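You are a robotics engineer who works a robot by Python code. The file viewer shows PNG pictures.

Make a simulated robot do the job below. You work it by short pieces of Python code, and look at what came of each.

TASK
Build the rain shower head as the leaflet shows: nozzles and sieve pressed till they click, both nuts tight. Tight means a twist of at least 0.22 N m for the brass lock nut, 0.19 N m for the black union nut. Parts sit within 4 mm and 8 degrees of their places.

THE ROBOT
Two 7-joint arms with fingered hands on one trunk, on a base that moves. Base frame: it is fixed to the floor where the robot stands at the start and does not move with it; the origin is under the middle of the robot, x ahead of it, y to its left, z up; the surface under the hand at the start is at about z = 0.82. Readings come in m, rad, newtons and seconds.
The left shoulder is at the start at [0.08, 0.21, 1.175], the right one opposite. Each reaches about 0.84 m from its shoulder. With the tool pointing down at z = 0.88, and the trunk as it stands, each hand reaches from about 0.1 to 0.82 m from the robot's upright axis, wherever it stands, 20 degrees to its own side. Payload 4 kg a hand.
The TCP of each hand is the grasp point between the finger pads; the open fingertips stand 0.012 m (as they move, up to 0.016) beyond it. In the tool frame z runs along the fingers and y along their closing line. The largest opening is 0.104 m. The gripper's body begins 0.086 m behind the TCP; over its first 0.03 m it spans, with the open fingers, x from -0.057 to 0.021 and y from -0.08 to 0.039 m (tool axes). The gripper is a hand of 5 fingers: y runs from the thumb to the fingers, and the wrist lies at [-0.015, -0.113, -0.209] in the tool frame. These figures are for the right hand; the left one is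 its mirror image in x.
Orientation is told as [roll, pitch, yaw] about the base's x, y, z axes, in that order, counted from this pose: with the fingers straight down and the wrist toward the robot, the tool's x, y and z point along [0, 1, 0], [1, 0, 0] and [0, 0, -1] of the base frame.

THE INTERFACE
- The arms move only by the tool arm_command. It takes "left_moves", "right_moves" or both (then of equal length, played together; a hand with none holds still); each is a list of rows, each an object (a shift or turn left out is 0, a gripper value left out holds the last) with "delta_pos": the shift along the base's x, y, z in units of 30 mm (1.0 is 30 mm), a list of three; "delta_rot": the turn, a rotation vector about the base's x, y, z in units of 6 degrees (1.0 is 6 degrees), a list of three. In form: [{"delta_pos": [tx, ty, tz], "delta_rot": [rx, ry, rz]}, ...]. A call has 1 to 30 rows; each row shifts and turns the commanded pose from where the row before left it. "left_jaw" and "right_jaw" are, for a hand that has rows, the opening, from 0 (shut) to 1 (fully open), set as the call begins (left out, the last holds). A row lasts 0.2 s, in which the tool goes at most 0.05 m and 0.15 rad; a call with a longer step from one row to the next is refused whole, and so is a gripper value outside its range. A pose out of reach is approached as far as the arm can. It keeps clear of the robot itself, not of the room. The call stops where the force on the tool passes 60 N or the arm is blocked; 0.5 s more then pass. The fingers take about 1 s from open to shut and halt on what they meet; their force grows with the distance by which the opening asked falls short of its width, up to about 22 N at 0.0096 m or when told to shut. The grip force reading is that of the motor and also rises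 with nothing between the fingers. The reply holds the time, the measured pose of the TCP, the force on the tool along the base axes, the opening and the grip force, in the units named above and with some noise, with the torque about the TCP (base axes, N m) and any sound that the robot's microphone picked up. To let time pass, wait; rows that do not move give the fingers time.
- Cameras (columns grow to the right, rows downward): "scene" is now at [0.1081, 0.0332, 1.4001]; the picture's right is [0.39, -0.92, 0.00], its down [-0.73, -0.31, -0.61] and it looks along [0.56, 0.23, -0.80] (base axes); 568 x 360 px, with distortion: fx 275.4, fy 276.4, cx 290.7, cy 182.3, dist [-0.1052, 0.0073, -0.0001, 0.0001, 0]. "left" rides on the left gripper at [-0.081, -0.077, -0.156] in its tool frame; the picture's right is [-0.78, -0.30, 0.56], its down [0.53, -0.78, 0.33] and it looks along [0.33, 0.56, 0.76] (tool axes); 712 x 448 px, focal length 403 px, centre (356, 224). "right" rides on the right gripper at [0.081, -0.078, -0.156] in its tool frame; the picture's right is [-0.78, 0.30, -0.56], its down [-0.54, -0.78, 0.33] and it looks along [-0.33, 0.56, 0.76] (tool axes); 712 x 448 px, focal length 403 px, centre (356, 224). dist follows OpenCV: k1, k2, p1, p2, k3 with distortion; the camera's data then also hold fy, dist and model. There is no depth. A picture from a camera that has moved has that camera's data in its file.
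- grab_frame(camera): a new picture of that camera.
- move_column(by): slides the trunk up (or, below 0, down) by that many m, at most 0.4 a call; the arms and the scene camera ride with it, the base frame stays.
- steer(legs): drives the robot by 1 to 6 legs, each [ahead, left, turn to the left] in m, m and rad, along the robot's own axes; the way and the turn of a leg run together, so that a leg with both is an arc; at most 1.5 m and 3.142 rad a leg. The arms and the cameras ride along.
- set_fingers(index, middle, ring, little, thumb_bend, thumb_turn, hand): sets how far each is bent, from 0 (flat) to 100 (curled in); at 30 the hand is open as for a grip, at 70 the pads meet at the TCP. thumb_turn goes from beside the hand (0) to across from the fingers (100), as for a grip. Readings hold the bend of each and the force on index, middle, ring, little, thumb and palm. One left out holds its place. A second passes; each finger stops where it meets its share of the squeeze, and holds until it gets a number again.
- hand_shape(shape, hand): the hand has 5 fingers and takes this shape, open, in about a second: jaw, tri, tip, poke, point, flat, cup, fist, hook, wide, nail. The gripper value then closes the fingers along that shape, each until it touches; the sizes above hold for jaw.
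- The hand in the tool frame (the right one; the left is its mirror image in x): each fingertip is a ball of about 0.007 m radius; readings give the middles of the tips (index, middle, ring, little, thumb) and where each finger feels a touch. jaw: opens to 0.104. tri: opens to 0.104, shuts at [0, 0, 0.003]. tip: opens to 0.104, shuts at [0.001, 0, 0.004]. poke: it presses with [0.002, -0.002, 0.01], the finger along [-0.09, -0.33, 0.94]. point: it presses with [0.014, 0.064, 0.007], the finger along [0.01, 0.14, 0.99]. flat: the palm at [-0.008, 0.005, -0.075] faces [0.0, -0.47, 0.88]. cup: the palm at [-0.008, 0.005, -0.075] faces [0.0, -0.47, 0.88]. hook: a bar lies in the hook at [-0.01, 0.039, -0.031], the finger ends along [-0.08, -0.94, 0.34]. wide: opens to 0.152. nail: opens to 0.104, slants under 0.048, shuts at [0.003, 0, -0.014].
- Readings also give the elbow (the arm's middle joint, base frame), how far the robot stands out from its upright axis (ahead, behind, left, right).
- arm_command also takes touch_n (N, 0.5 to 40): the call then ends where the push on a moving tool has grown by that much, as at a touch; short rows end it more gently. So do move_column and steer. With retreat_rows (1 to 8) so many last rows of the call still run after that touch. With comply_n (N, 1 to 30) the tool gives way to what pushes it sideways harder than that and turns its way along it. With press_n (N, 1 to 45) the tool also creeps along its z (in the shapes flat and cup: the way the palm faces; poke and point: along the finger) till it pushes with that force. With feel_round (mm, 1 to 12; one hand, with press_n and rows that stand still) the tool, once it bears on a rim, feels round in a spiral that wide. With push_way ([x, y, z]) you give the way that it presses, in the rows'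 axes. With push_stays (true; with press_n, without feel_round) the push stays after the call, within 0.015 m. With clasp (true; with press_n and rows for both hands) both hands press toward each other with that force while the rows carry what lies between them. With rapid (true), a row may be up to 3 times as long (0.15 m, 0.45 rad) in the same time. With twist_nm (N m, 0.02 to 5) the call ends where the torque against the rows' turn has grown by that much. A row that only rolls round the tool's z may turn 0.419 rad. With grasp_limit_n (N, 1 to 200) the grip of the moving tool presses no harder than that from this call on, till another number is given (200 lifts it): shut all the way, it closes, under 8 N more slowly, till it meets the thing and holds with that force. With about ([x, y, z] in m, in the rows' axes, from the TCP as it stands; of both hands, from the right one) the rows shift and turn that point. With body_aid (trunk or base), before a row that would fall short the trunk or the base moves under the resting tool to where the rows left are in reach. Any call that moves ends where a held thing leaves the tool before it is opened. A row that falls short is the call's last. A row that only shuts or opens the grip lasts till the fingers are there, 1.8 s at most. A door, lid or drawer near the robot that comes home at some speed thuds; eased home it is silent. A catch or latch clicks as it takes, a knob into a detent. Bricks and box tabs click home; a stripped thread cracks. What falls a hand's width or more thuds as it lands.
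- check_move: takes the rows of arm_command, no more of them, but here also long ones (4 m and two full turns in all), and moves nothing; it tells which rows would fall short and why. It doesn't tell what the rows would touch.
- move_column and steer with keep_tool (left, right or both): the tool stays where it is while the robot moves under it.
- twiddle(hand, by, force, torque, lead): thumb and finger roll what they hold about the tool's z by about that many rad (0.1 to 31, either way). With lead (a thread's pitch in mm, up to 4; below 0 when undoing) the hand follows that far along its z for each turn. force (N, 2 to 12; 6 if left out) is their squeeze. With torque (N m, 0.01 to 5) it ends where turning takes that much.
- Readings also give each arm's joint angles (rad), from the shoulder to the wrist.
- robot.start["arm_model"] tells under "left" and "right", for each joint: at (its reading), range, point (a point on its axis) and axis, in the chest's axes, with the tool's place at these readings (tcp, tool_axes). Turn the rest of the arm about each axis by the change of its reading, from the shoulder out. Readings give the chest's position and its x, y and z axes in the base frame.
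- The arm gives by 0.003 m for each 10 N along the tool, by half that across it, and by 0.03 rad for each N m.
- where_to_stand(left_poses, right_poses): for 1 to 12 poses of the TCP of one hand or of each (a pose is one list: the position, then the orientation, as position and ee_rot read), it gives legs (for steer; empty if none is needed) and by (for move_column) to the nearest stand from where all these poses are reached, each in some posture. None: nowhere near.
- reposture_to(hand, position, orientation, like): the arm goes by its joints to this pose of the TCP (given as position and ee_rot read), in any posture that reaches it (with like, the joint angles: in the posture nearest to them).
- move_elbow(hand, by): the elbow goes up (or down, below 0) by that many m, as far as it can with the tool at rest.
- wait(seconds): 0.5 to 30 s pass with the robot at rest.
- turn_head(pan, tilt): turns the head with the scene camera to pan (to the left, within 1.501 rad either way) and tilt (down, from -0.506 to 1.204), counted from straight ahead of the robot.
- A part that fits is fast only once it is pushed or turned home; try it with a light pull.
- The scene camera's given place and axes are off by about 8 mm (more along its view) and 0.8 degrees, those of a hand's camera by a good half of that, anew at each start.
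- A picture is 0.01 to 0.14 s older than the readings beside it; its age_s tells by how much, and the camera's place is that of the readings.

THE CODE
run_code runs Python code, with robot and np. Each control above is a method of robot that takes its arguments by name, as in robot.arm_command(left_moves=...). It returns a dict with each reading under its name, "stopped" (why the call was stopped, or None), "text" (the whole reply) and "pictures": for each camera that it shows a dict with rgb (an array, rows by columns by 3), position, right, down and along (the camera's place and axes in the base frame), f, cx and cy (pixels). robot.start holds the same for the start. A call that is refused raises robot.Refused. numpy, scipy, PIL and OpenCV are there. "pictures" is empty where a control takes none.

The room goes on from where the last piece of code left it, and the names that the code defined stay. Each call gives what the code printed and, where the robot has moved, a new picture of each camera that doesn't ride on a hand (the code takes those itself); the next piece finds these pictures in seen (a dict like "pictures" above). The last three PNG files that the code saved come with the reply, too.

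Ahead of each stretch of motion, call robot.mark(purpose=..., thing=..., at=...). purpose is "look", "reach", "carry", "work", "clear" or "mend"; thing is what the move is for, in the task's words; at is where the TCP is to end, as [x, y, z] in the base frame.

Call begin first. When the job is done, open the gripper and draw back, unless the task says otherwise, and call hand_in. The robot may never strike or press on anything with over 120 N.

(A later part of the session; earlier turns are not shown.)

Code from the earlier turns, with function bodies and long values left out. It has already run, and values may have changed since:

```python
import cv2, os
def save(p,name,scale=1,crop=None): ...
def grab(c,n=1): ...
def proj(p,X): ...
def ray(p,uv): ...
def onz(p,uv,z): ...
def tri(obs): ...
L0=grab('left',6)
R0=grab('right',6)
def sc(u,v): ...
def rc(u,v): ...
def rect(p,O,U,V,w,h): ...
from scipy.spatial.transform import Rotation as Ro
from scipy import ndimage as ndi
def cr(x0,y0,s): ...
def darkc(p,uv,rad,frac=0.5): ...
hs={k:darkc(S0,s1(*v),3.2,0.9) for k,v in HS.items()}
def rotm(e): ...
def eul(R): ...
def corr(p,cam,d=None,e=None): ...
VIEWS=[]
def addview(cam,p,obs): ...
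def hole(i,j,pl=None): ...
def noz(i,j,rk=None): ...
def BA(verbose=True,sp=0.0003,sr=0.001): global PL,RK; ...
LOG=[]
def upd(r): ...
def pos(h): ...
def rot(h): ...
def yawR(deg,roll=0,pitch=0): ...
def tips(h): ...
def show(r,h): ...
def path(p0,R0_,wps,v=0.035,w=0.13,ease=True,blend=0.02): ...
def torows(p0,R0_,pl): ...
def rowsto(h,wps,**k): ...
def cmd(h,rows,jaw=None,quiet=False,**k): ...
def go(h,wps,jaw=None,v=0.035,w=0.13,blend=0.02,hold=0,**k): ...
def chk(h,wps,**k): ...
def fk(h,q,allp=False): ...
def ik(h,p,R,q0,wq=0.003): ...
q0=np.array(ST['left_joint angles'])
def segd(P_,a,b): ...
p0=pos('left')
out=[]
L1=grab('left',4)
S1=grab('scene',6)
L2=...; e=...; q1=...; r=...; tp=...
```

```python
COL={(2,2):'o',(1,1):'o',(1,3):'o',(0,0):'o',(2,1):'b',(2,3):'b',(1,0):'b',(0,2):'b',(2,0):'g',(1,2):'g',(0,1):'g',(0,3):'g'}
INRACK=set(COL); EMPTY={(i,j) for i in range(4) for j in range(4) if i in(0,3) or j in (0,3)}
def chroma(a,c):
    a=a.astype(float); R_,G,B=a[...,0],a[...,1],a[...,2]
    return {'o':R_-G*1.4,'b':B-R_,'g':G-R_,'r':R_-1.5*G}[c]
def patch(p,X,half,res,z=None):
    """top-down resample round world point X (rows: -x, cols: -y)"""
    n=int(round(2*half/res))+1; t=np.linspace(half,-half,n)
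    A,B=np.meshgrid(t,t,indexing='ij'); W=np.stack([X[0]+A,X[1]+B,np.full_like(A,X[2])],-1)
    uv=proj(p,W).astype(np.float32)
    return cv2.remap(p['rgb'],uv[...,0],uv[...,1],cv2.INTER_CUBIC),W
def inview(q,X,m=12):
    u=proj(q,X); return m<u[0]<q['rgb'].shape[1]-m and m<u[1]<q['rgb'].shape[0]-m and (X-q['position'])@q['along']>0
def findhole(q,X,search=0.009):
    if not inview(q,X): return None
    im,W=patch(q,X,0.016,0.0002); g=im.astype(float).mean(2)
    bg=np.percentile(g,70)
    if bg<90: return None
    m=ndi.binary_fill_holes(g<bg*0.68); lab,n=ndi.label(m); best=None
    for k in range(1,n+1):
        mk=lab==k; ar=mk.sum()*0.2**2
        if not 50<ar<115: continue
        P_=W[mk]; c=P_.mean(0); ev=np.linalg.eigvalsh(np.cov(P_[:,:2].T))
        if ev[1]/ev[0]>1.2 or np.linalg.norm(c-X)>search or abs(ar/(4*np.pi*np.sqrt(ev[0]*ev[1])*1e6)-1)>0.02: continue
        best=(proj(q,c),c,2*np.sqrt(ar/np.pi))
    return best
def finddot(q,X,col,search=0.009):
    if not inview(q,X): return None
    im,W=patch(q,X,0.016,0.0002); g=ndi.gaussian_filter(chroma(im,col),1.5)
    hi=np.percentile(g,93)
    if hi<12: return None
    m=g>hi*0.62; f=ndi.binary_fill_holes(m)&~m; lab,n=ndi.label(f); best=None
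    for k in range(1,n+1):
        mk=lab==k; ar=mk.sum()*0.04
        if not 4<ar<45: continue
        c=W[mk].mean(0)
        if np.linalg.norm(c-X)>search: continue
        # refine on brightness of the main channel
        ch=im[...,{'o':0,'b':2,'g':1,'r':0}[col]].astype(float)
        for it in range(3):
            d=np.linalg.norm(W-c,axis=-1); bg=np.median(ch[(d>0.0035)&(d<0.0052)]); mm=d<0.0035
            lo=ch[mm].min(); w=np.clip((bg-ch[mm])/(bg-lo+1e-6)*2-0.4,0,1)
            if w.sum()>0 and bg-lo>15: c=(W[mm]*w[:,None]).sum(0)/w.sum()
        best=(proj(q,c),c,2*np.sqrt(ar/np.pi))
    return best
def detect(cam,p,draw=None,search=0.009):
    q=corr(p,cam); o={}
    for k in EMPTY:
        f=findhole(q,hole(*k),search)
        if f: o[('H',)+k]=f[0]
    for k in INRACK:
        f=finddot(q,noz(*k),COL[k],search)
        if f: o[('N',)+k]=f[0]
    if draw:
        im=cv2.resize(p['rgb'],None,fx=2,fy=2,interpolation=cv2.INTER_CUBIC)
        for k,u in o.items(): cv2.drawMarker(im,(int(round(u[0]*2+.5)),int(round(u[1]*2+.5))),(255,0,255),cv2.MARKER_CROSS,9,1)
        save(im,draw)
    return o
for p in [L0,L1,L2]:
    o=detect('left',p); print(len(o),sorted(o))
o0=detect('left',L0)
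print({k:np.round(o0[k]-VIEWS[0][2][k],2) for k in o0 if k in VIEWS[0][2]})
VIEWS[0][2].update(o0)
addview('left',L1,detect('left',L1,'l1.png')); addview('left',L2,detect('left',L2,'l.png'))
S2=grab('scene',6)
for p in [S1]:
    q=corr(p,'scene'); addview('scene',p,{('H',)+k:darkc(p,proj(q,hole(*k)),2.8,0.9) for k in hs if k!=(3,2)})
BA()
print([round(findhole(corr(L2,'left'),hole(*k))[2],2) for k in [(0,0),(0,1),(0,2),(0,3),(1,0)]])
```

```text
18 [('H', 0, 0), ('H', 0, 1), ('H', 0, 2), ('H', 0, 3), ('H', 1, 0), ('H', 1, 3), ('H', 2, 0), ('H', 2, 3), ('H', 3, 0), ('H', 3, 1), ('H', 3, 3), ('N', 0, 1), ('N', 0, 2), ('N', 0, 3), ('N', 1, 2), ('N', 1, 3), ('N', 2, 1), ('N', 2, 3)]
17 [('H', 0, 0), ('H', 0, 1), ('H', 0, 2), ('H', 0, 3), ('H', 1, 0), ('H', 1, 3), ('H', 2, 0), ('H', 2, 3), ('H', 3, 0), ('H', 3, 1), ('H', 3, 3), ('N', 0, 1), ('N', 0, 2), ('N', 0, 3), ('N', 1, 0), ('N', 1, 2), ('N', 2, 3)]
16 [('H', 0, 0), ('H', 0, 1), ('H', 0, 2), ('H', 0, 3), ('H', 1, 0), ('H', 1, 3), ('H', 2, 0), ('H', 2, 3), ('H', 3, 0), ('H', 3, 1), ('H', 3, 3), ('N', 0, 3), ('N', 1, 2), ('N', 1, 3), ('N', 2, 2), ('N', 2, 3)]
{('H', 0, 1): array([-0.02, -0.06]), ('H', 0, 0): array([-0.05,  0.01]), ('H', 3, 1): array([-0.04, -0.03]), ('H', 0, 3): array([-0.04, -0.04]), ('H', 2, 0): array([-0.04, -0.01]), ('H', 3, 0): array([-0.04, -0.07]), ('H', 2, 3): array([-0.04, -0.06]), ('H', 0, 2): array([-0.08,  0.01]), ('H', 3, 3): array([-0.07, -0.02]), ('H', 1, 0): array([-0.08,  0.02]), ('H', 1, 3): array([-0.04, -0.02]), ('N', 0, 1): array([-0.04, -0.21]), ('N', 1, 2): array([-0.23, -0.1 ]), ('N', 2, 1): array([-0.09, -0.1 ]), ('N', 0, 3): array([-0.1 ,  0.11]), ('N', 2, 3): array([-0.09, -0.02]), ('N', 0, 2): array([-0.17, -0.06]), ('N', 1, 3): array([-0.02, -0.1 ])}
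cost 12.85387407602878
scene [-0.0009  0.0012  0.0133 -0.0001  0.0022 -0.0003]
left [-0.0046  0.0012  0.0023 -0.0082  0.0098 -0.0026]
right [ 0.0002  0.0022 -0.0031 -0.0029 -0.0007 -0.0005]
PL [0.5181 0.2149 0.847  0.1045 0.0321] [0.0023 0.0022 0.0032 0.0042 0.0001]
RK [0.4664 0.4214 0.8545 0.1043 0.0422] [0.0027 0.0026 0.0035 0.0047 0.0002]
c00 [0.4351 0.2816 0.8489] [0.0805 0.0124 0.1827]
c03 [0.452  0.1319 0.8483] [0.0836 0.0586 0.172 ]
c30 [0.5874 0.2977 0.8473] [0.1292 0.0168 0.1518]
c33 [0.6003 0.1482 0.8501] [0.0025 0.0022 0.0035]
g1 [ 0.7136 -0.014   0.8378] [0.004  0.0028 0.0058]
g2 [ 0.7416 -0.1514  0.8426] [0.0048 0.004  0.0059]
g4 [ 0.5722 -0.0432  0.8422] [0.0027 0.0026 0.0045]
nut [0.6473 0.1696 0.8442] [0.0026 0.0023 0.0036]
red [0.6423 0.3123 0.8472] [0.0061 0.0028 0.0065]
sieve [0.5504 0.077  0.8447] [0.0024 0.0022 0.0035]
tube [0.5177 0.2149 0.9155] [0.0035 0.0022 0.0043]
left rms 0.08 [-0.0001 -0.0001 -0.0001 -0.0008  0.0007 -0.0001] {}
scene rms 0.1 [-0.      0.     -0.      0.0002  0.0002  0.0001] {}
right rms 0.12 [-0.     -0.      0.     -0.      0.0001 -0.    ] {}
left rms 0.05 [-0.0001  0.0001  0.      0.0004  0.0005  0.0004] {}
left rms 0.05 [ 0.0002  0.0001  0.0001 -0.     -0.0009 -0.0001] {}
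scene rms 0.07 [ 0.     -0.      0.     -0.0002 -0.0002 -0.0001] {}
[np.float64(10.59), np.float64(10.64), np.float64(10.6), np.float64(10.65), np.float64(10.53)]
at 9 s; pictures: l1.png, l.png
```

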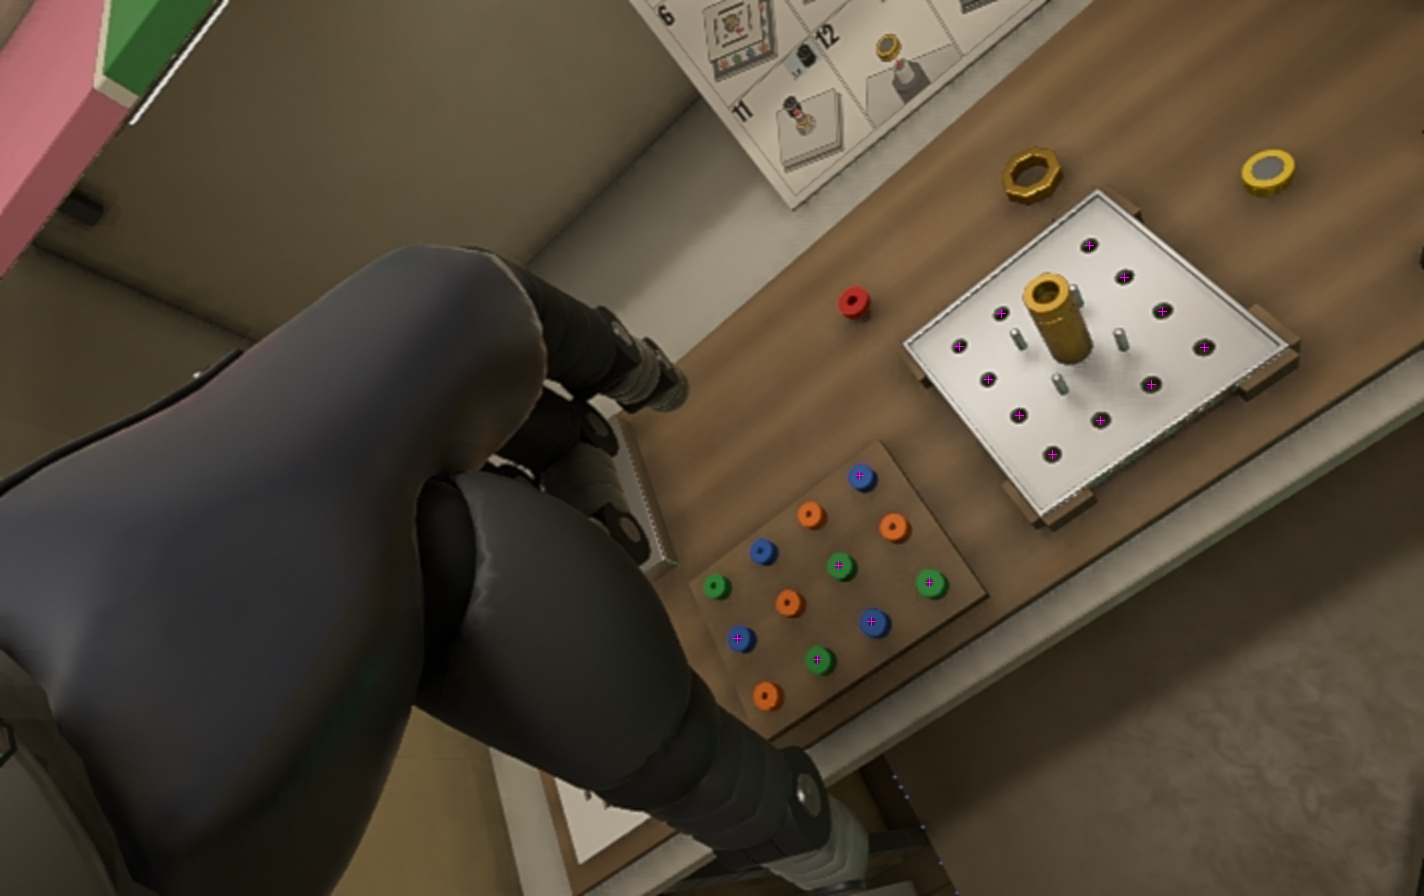

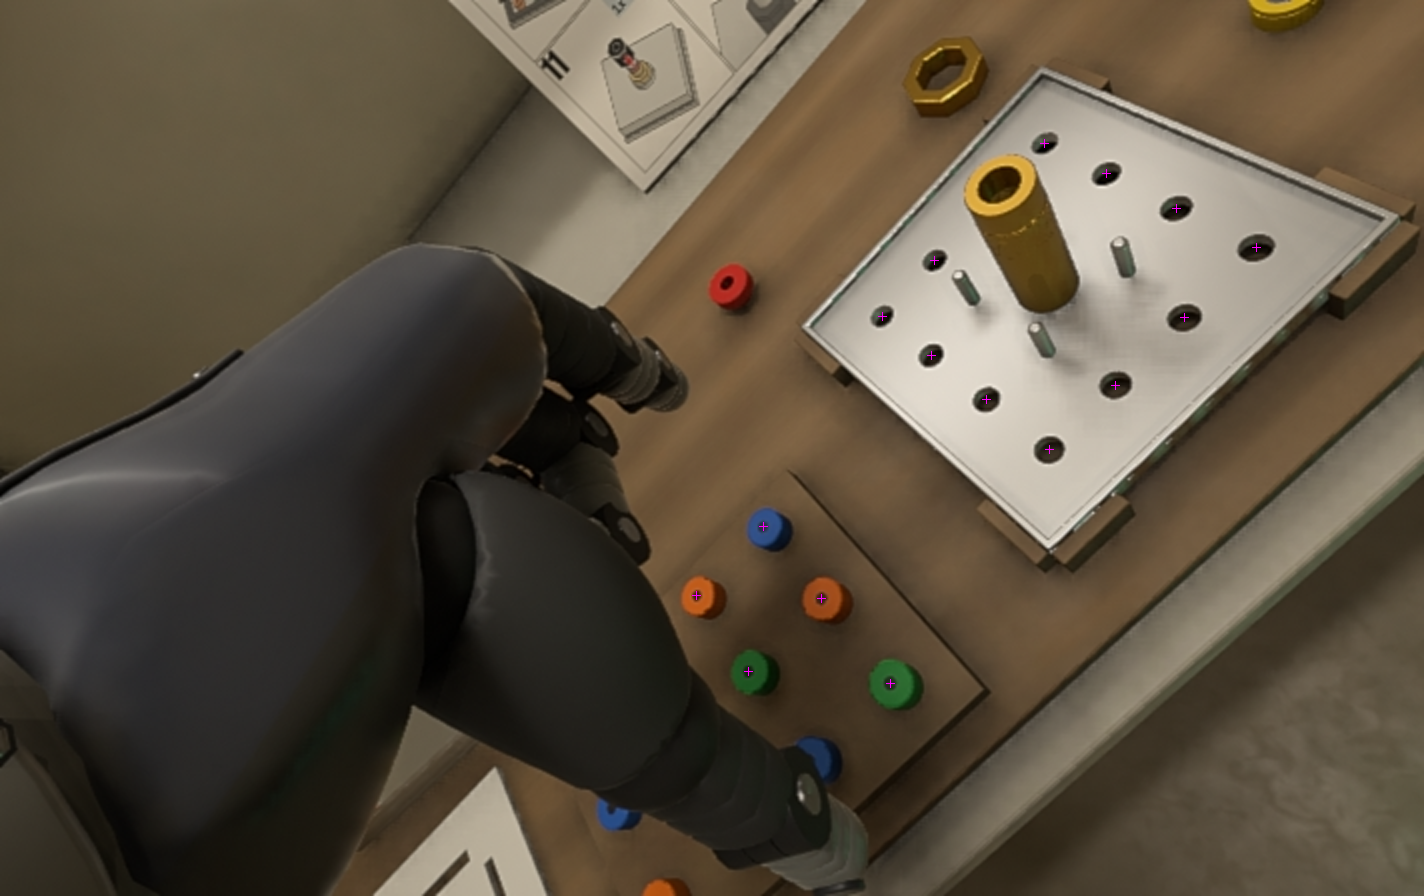

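```python
def mark(p,t,at): robot.mark(purpose=p,thing=t,at=[float(x) for x in at])
mark('reach','orange nozzle',noz(1,3))
r=go('left',[(noz(1,3)+[0,0,0.035],yawR(-40))],jaw=0.030); print(r['left_fingertips'],r['left_bend'],r['left_joint angles'])
L3=grab('left',4); o=detect('left',L3,'l.png'); addview('left',L3,o); BA()
save(L3,'l2.png',6,(270,170,470,370))
S3=grab('scene',6); save(S3,'s.png',7,(130,100,330,240))
```

```text
clock=10.5 | position=[0.4722, 0.3592, 0.889] | ee_rot=[-0.005, -0.001, -0.703] | wrist_force=[-1.0, 0.1, 0.1] | torque=[0.01, -0.04, 0.0] | grip_width=0.0292 | gripper_force=0.0 | finger forces=[0.0, 0.1, 0.0, 0.0, 0.1, 0.0]
   extra: {"left joints allow a turn about the tool's z of": [2.269, -2.618]}
[[-0.001, 0.015, 0.0028], [0.0082, -0.0039, -0.0484], [0.0249, -0.0063, -0.057], [0.0357, -0.0083, -0.063], [0.0003, -0.0186, 0.0015]] [65.0, 94.0, 96.0, 97.0, 59.0, 100.0] [1.038, 0.487, -0.567, 1.424, 0.848, -1.546, -1.082]
cost 17.45882333755045
scene [-0.0032  0.0007  0.0136 -0.0001  0.0001 -0.0018]
left [-0.0062  0.0037  0.0011 -0.0088  0.0093 -0.0043]
right [-0.0017  0.0023 -0.0062 -0.0027 -0.0034 -0.0007]
PL [0.515  0.2177 0.8501 0.1064 0.0319] [0.0009 0.0009 0.0031 0.0042 0.0001]
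RK [0.4633 0.4232 0.8575 0.1063 0.042 ] [0.0013 0.0011 0.0032 0.0044 0.0002]
c00 [0.4339 0.2842 0.8485] [0.0806 0.0123 0.1827]
c03 [0.4514 0.1337 0.8474] [0.0838 0.0584 0.172 ]
c30 [0.5867 0.3006 0.8471] [0.1293 0.0169 0.1517]
c33 [0.597  0.1514 0.8532] [0.0011 0.001  0.0034]
g1 [ 0.7094 -0.0096  0.8414] [0.0032 0.0019 0.0056]
g2 [ 0.7372 -0.1457  0.8464] [0.004  0.0032 0.0057]
g4 [ 0.5691 -0.0389  0.8456] [0.0016 0.0017 0.0043]
nut [0.6437 0.1729 0.8474] [0.0014 0.0011 0.0035]
red [0.6382 0.3148 0.8506] [0.0055 0.0018 0.0064]
sieve [0.5474 0.0806 0.8479] [0.0011 0.0011 0.0034]
tube [0.5148 0.2177 0.9181] [0.0027 0.001  0.0043]
left rms 0.08 [-0.     -0.0001 -0.0001 -0.0006  0.0002 -0.0001] {}
scene rms 0.11 [-0.      0.     -0.      0.0002  0.0001  0.0002] {}
right rms 0.11 [-0.      0.      0.      0.0001  0.0002  0.    ] {}
left rms 0.04 [-0.      0.0001 -0.0001  0.0006  0.0005  0.0004] {}
left rms 0.08 [-0.     -0.0001  0.0005 -0.0004 -0.0006 -0.0004] {}
scene rms 0.07 [ 0.     -0.     -0.     -0.0003 -0.0001 -0.0002] {}
left rms 0.07 [ 0.0001  0.     -0.0002  0.0002  0.0001  0.0002] {}
at 10 s; pictures: scene, l.png, l2.png, s.png
```

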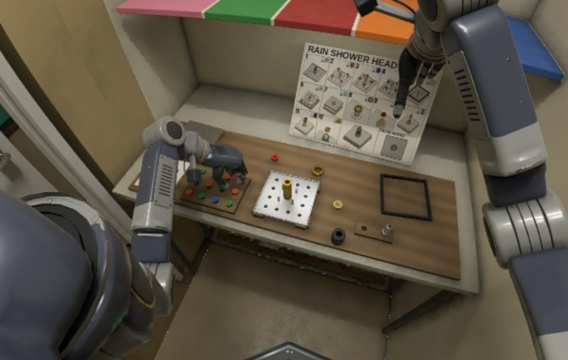

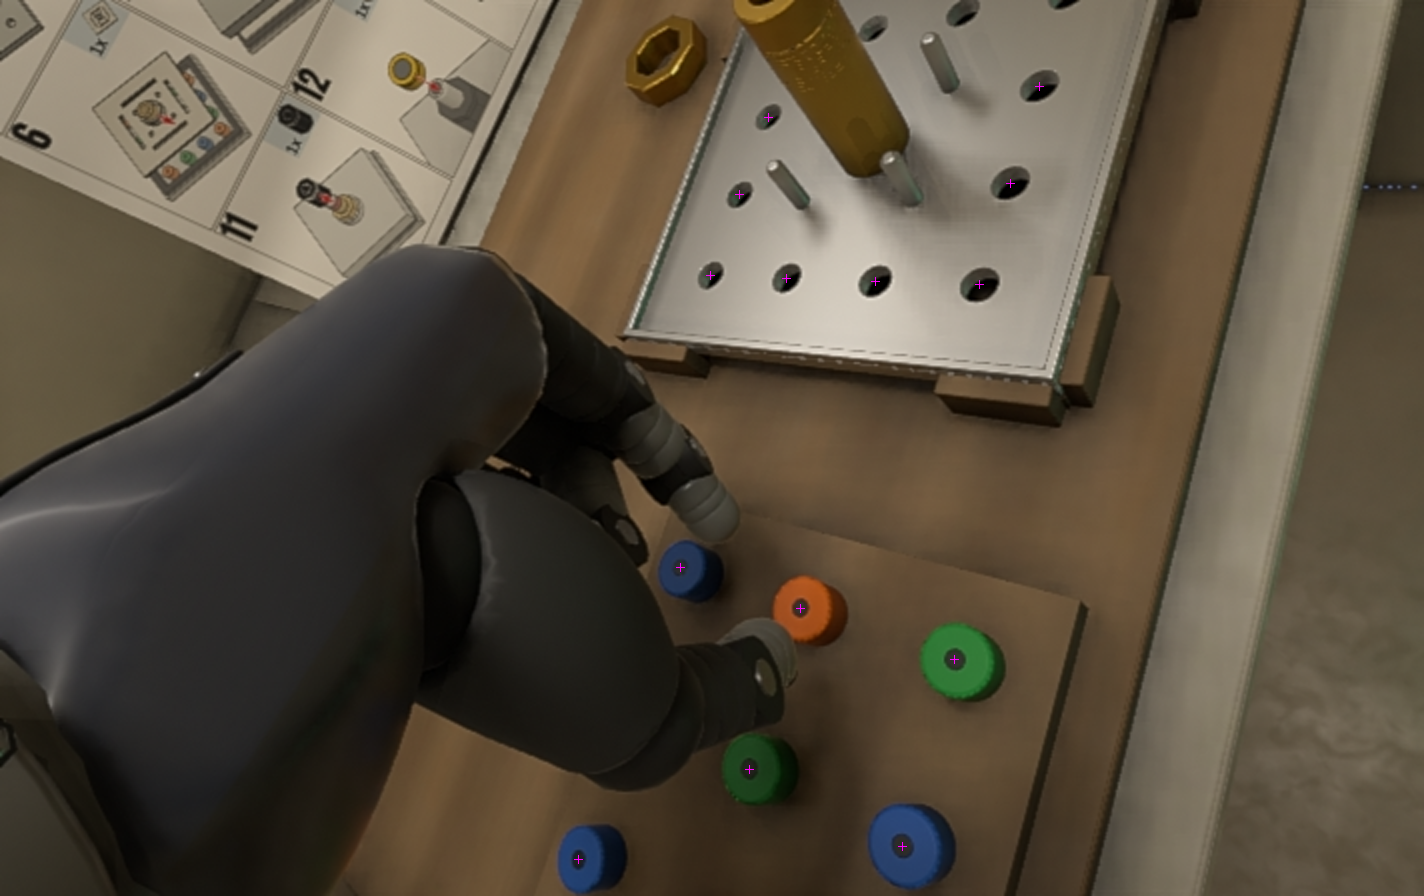

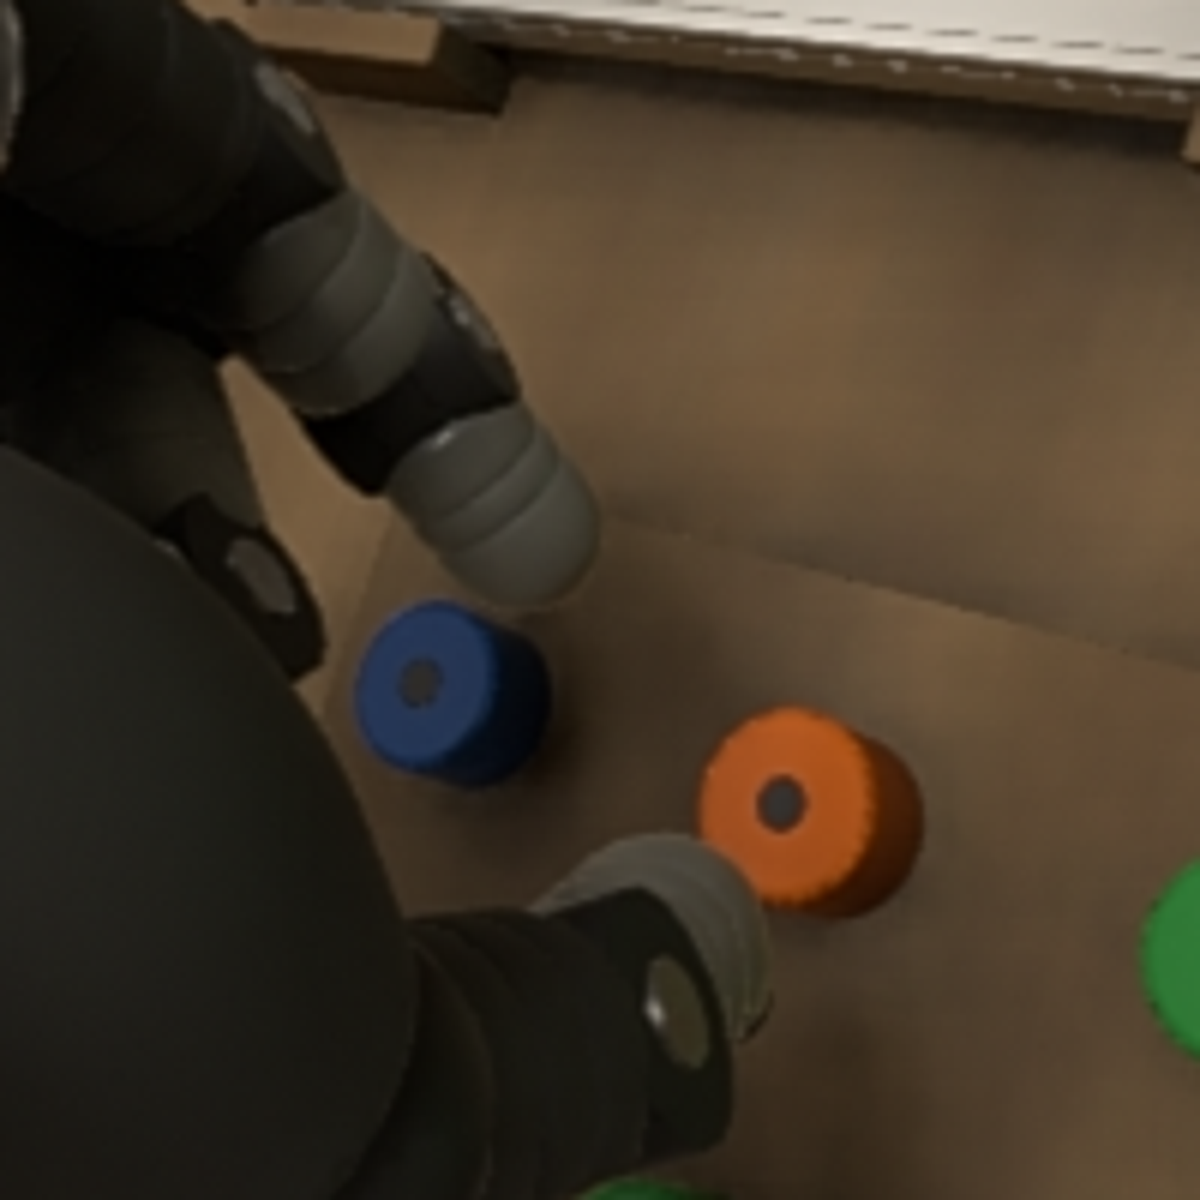

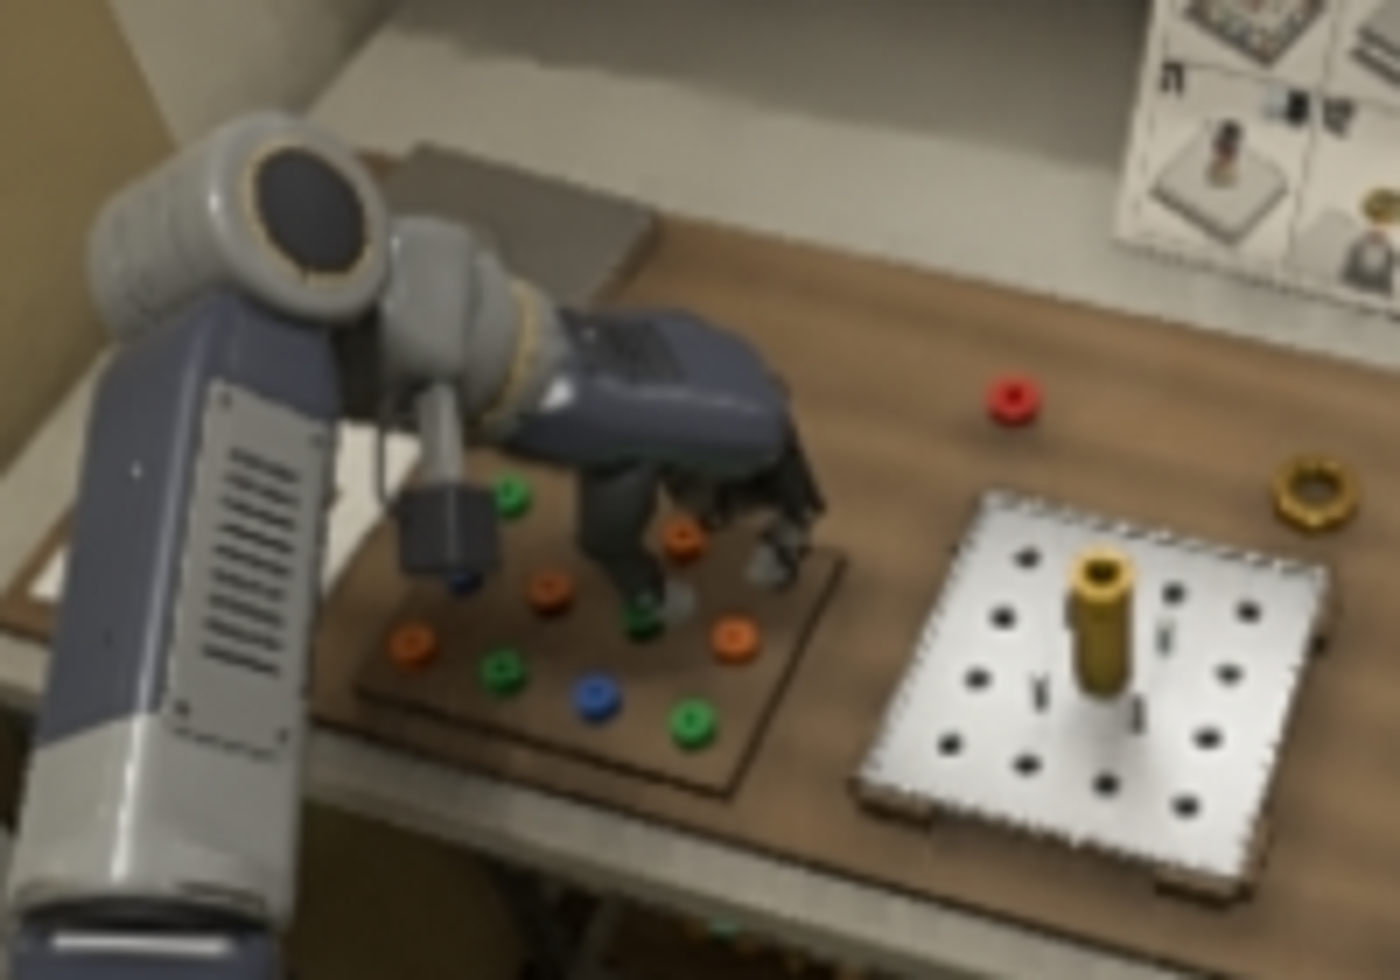

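```python
def circ(im,q,X,rad,x0,y0,s,col=(0,255,255)):
    u=proj(q,X); d=(X-q['position'])@q['along']
    cv2.circle(im,(int((u[0]-x0+.5)*s),int((u[1]-y0+.5)*s)),int(rad*q['f']/d*s),col,1,cv2.LINE_AA)
def ring(im,q,X,rad,x0,y0,s,col=(255,0,255),R=np.eye(3),n=48,ph=0):
    t=np.linspace(0,2*np.pi,n+1)+ph; W=X+rad*np.stack([np.cos(t),np.sin(t),0*t],1)@R.T
    u=(proj(q,W)-[x0,y0]+.5)*s-.5
    cv2.polylines(im,[np.round(u*16).astype(np.int32)],False,col,1,cv2.LINE_AA,4)
def zoom(p,x0,y0,x1,y1,s,gain=1):
    a=cv2.resize(p['rgb'][y0:y1,x0:x1],None,fx=s,fy=s,interpolation=cv2.INTER_CUBIC)
    return np.ascontiguousarray((255*(a/255.)**(1/gain)).astype(np.uint8))
q=corr(L3,'left'); im=zoom(L3,270,170,520,370,6,1.5)
for X in tips('left'): circ(im,q,X,0.007,270,170,6); circ(im,corr(L3,'left',np.zeros(6)),X,0.007,270,170,6,(255,255,0))
for k in [(1,3),(2,3),(0,3)]:
    ring(im,q,noz(*k),0.008,270,170,6); ring(im,q,noz(*k)-[0,0,.010],0.008,270,170,6)
save(im,'l2.png'); print(LOG[-1])
```

```text
clock: 10.5
left_position: [0.4722, 0.3592, 0.889]
left_ee_rot: [-0.005, -0.001, -0.703]
left_wrist_force: [-1.0, 0.1, 0.1]
left_torque: [0.01, -0.04, 0.0]
left_grip_width: 0.0292
left_gripper_force: 0.0
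left_shape: tip
left_bend: [65.0, 94.0, 96.0, 97.0, 59.0, 100.0]
left_finger forces: [0.0, 0.1, 0.0, 0.0, 0.1, 0.0]
left_fingertips: [[-0.001, 0.015, 0.0028], [0.0082, -0.0039, -0.0484], [0.0249, -0.0063, -0.057], [0.0357, -0.0083, -0.063], [0.0003, -0.0186, 0.0015]]
left_joint angles: [1.038, 0.487, -0.567, 1.424, 0.848, -1.546, -1.082]
left_elbow: [0.1353, 0.3238, 1.0064]
right_position: [0.5906, 0.0161, 1.189]
right_ee_rot: [-0.001, 0.001, 0.001]
right_wrist_force: [-0.1, 0.1, 0.7]
right_torque: [-0.01, 0.02, 0.0]
right_grip_width: 0.1037
right_gripper_force: 0.1
right_shape: jaw
right_bend: [30.0, 30.0, 30.0, 30.0, 30.0, 97.0]
right_finger forces: [0.0, 0.1, 0.0, 0.0, 0.1, 0.0]
right_fingertips: [[0.0059, 0.0573, 0.0026], [-0.0118, 0.059, 0.0037], [-0.0286, 0.0592, -0.0007], [-0.0436, 0.0566, -0.0187], [-0.0003, -0.059, 0.0027]]
right_joint angles: [-0.131, 1.333, -0.623, 1.243, 0.325, -1.861, 0.691]
right_elbow: [0.3695, -0.1876, 1.1881]
left joints allow a turn about the tool's z of: [2.269, -2.618]
trunk travel left (down, up): [-0.65, 0.19]
robot x, y, heading: [-0.0004, -0.0021, -0.0]
stands out: [0.668, 0.27, 0.502, 0.281]
chest position: [0.0037, 0.0022, 1.2752]
chest axes: [[1.0, 0.0, -0.0029], [0.0, 1.0, -0.0011], [0.0029, 0.0011, 1.0]]
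head pan, tilt: [0.398, 0.916]
at 10 s; pictures: l2.png
```

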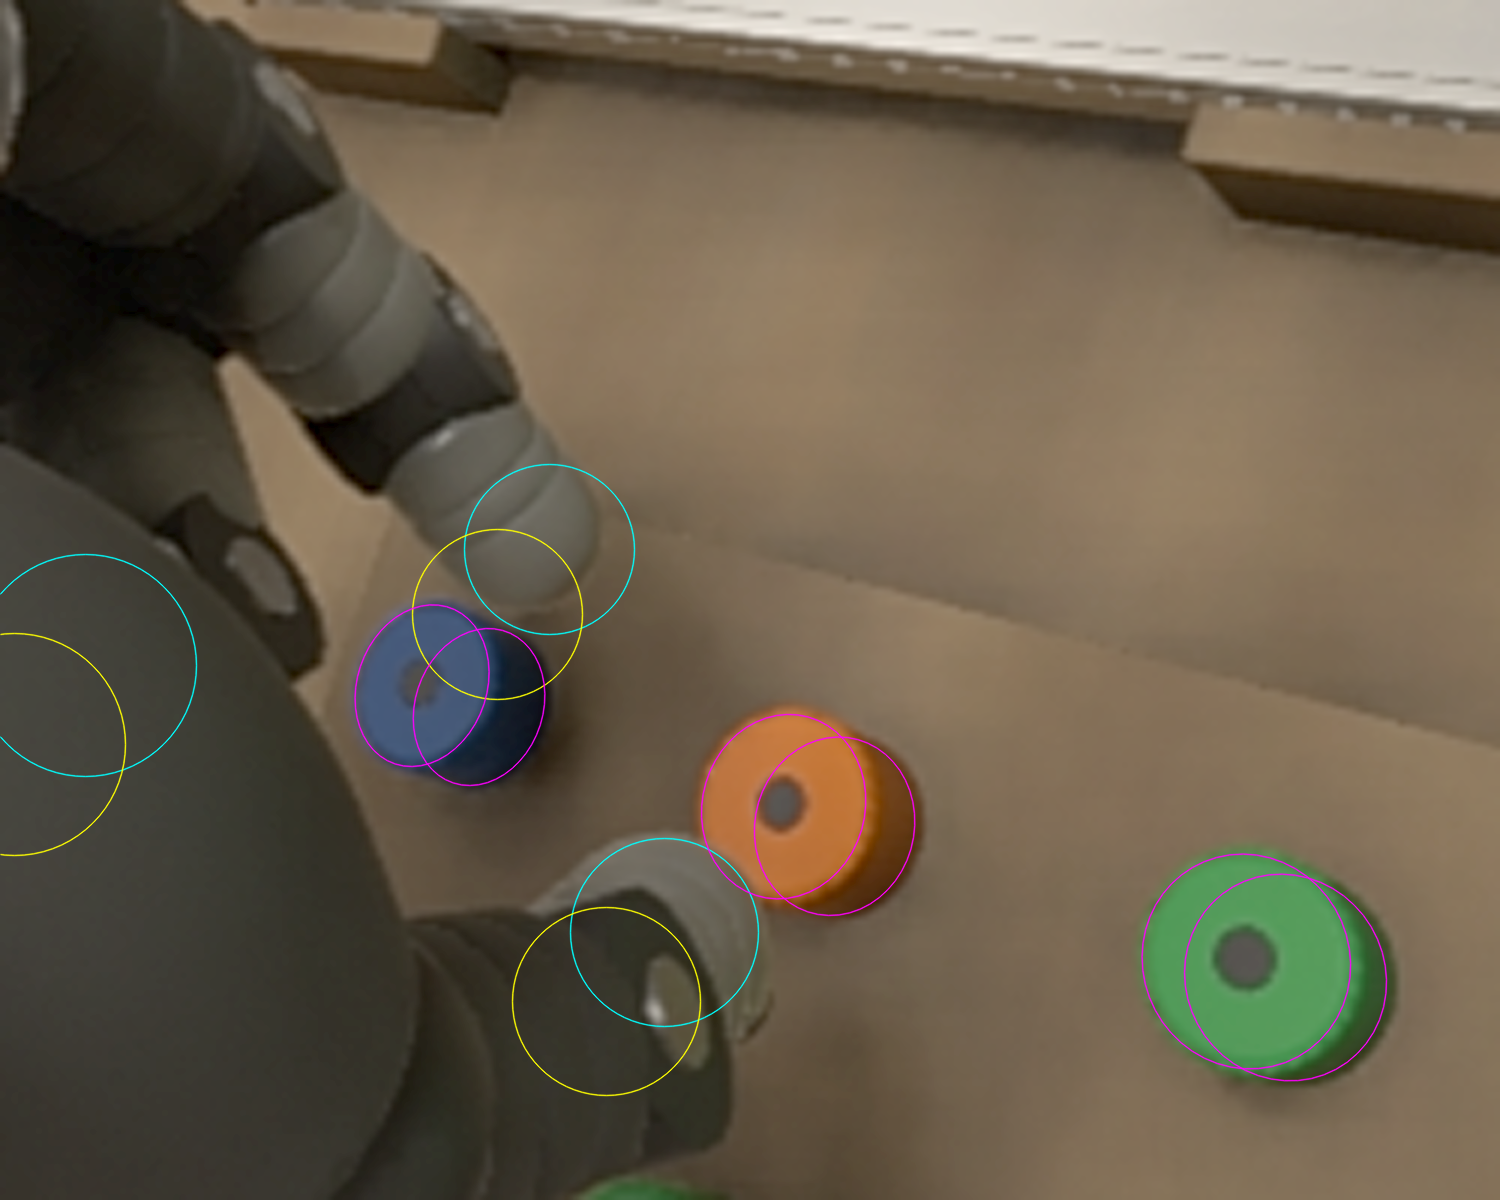

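```python
# camera in tool frame (nominal), from a picture and readings
def camtool(p,h):
    Rc=np.stack([p['right'],p['down'],p['along']],1); return rot(h).T@(p['position']-pos(h)), rot(h).T@Rc
print(camtool(L3,'left')); print(camtool(grab('right',4),'right'))
def nomcam(h):
    t=np.array([0.081,-0.0775,-0.156]); Rc=np.array([[-0.777,0.298,-0.5555],[-0.535,-0.777,0.331],[-0.333,0.555,0.7625]]).T
    if h=='left':
        t=t*[-1,1,1]; Rc=np.diag([-1,1,1])@Rc@np.diag([-1,1,1])
    u,s,vt=np.linalg.svd(Rc); return t,u@vt
def toolcam(h,p,d=None):
    t,Rc=CT[h]; return corr(dict(p,position=t,right=Rc[:,0],down=Rc[:,1],along=Rc[:,2]),h,d)
CT={h:nomcam(h) for h in ['left','right']}; print(CT)
ims=[]
im=zoom(L0,250,140,380,250,6,1.8); q=toolcam('left',L0)
for X in robot.start['left_fingertips']: circ(im,q,np.array(X),0.007,250,140,6)
im2=zoom(L2,250,140,380,250,6,1.8)
circ(im2,q,np.array([-0.0006,0.0581,0.0026]),0.007,250,140,6)
im3=zoom(L2,350,338,480,448,6,1.8); circ(im3,q,np.array([0,-0.0597,0.0025]),0.007,350,338,6)
im4=zoom(R0,350,140,480,250,6,1.8); q=toolcam('right',R0)
for X in robot.start['right_fingertips']: circ(im4,q,np.array(X),0.007,350,140,6)
save(np.vstack([np.hstack([im,im2]),np.hstack([im3,im4])]),'l2.png')
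```

```text
(array([-0.0816, -0.0774, -0.1556]), array([[-0.7759,  0.5346,  0.3346],
       [-0.2966, -0.7776,  0.5545],
       [ 0.5567,  0.3311,  0.762 ]]))
(array([ 0.0829, -0.0755, -0.1545]), array([[-0.777 , -0.5336, -0.3342],
       [ 0.2957, -0.7779,  0.5545],
       [-0.5558,  0.332 ,  0.7621]]))
{'left': (array([-0.081 , -0.0775, -0.156 ]), array([[-0.7764,  0.5351,  0.3329],
       [-0.2978, -0.777 ,  0.5546],
       [ 0.5555,  0.3314,  0.7626]])), 'right': (array([ 0.081 , -0.0775, -0.156 ]), array([[-0.7764, -0.5351, -0.3329],
       [ 0.2978, -0.777 ,  0.5546],
       [-0.5555,  0.3314,  0.7626]]))}
at 10 s; pictures: l2.png
```

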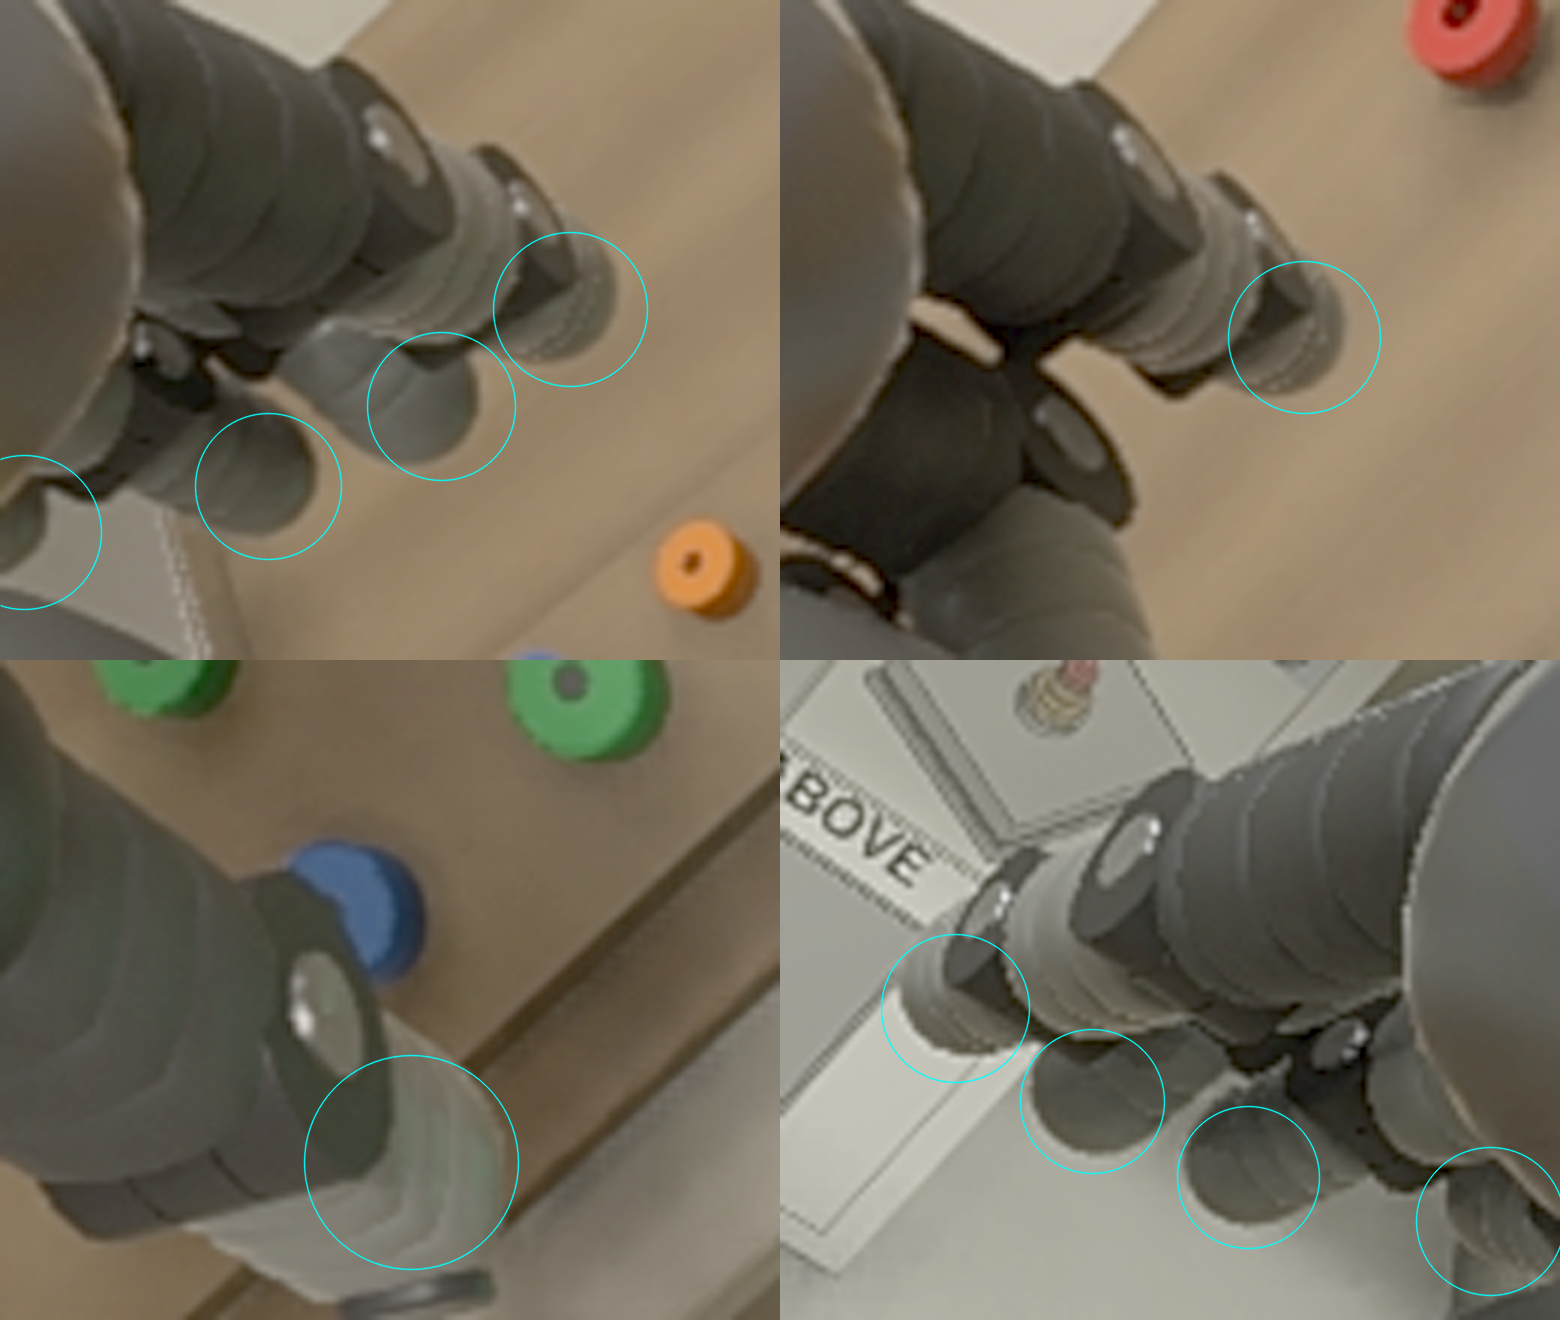

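```python
def lin(h,targets,R=None):
    """targets: list of (pos, step) -> straight rows"""
    p=pos(h); R0_=rot(h); R=R0_ if R is None else R; pl=[]
    for n_,(t,st) in enumerate(targets):
        t=np.array(t,float); n=max(1,int(np.ceil(np.linalg.norm(t-p)/st-1e-6)))
        for k in range(1,n+1):
            Q=R if n_>0 else Ro.from_rotvec(Ro.from_matrix(R@R0_.T).as_rotvec()*k/n).as_matrix()@R0_
            pl.append((p+(t-p)*k/n,Q))
        p=t
    return torows(pos(h),R0_,pl)
R=yawR(-40); g=noz(1,3)-R@np.array([-0.0007,-0.001,0])
rows=lin('left',[(g+[0,0,0.015],0.005),(g+[0,0,0.005],0.004),(g+[0,0,-0.006],0.0012)],R)
r=cmd('left',rows,jaw=0.036,touch_n=2); print(r['text'])
L4=grab('left',3); save(zoom(L4,250,170,500,380,5,1.4),'l2.png')
```

```text
clock=14.1 | position=[0.4714, 0.3605, 0.855] | ee_rot=[0.006, 0.004, -0.699] | wrist_force=[0.3, 0.1, 0.3] | torque=[-0.02, -0.04, -0.01] | grip_width=0.0361 | gripper_force=0.1 | finger forces=[0.3, 0.0, 0.1, 0.0, 0.0, 0.0]
   STOP: stopped in row 16 (left hand): the force on the tool changed by as much as was asked; the commanded pose now lies on the row's line, as far along as the tool got
   extra: {'left_touch': [[-0.0037, 0.0264, 0.0118], None, None, None, None], "left joints allow a turn about the tool's z of": [2.269, -4.189], 'stopped in row 16 (left hand)': "the force on the tool changed by as much as was asked; the commanded pose now lies on the row's line, as far along as the tool got"}
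clock: 14.1
left_position: [0.4714, 0.3605, 0.855]
left_ee_rot: [0.006, 0.004, -0.699]
left_wrist_force: [0.3, 0.1, 0.3]
left_torque: [-0.02, -0.04, -0.01]
left_grip_width: 0.0361
left_gripper_force: 0.1
left_shape: tip
left_bend: [56.0, 93.0, 95.0, 96.0, 57.0, 100.0]
left_finger forces: [0.3, 0.0, 0.1, 0.0, 0.0, 0.0]
left_fingertips: [[0.0003, 0.0239, 0.0041], [0.0085, -0.0039, -0.0474], [0.0252, -0.0068, -0.0547], [0.0361, -0.0088, -0.0622], [0.0004, -0.0258, 0.0036]]
left_touch: [[-0.0037, 0.0264, 0.0118], -, -, -, -]
left_joint angles: [1.037, 0.442, -0.571, 1.365, 0.822, -1.466, -1.154]
left_elbow: [0.128, 0.3171, 0.9975]
right_position: [0.5906, 0.0163, 1.1889]
right_ee_rot: [-0.001, 0.001, 0.001]
right_wrist_force: [0.1, 0.4, -0.2]
right_torque: [0.0, -0.02, 0.02]
right_grip_width: 0.1037
right_gripper_force: 0.0
right_shape: jaw
right_bend: [30.0, 30.0, 30.0, 30.0, 30.0, 97.0]
right_finger forces: [0.0, 0.1, 0.1, 0.1, 0.0, 0.0]
right_fingertips: [[0.0059, 0.0573, 0.0026], [-0.0118, 0.059, 0.0037], [-0.0286, 0.0592, -0.0007], [-0.0436, 0.0566, -0.0187], [-0.0003, -0.059, 0.0027]]
right_joint angles: [-0.131, 1.333, -0.623, 1.243, 0.325, -1.859, 0.691]
right_elbow: [0.3695, -0.1876, 1.1881]
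left joints allow a turn about the tool's z of: [2.269, -4.189]
trunk travel left (down, up): [-0.651, 0.189]
robot x, y, heading: [-0.0004, -0.0021, -0.0]
stands out: [0.668, 0.27, 0.501, 0.281]
chest position: [0.0036, 0.0022, 1.2752]
chest axes: [[1.0, 0.0, -0.0027], [0.0, 1.0, -0.0011], [0.0027, 0.0011, 1.0]]
head pan, tilt: [0.398, 0.916]
stopped in row 16 (left hand): the force on the tool changed by as much as was asked; the commanded pose now lies on the row's line, as far along as the tool got
at 14 s; pictures: scene, l2.png
```

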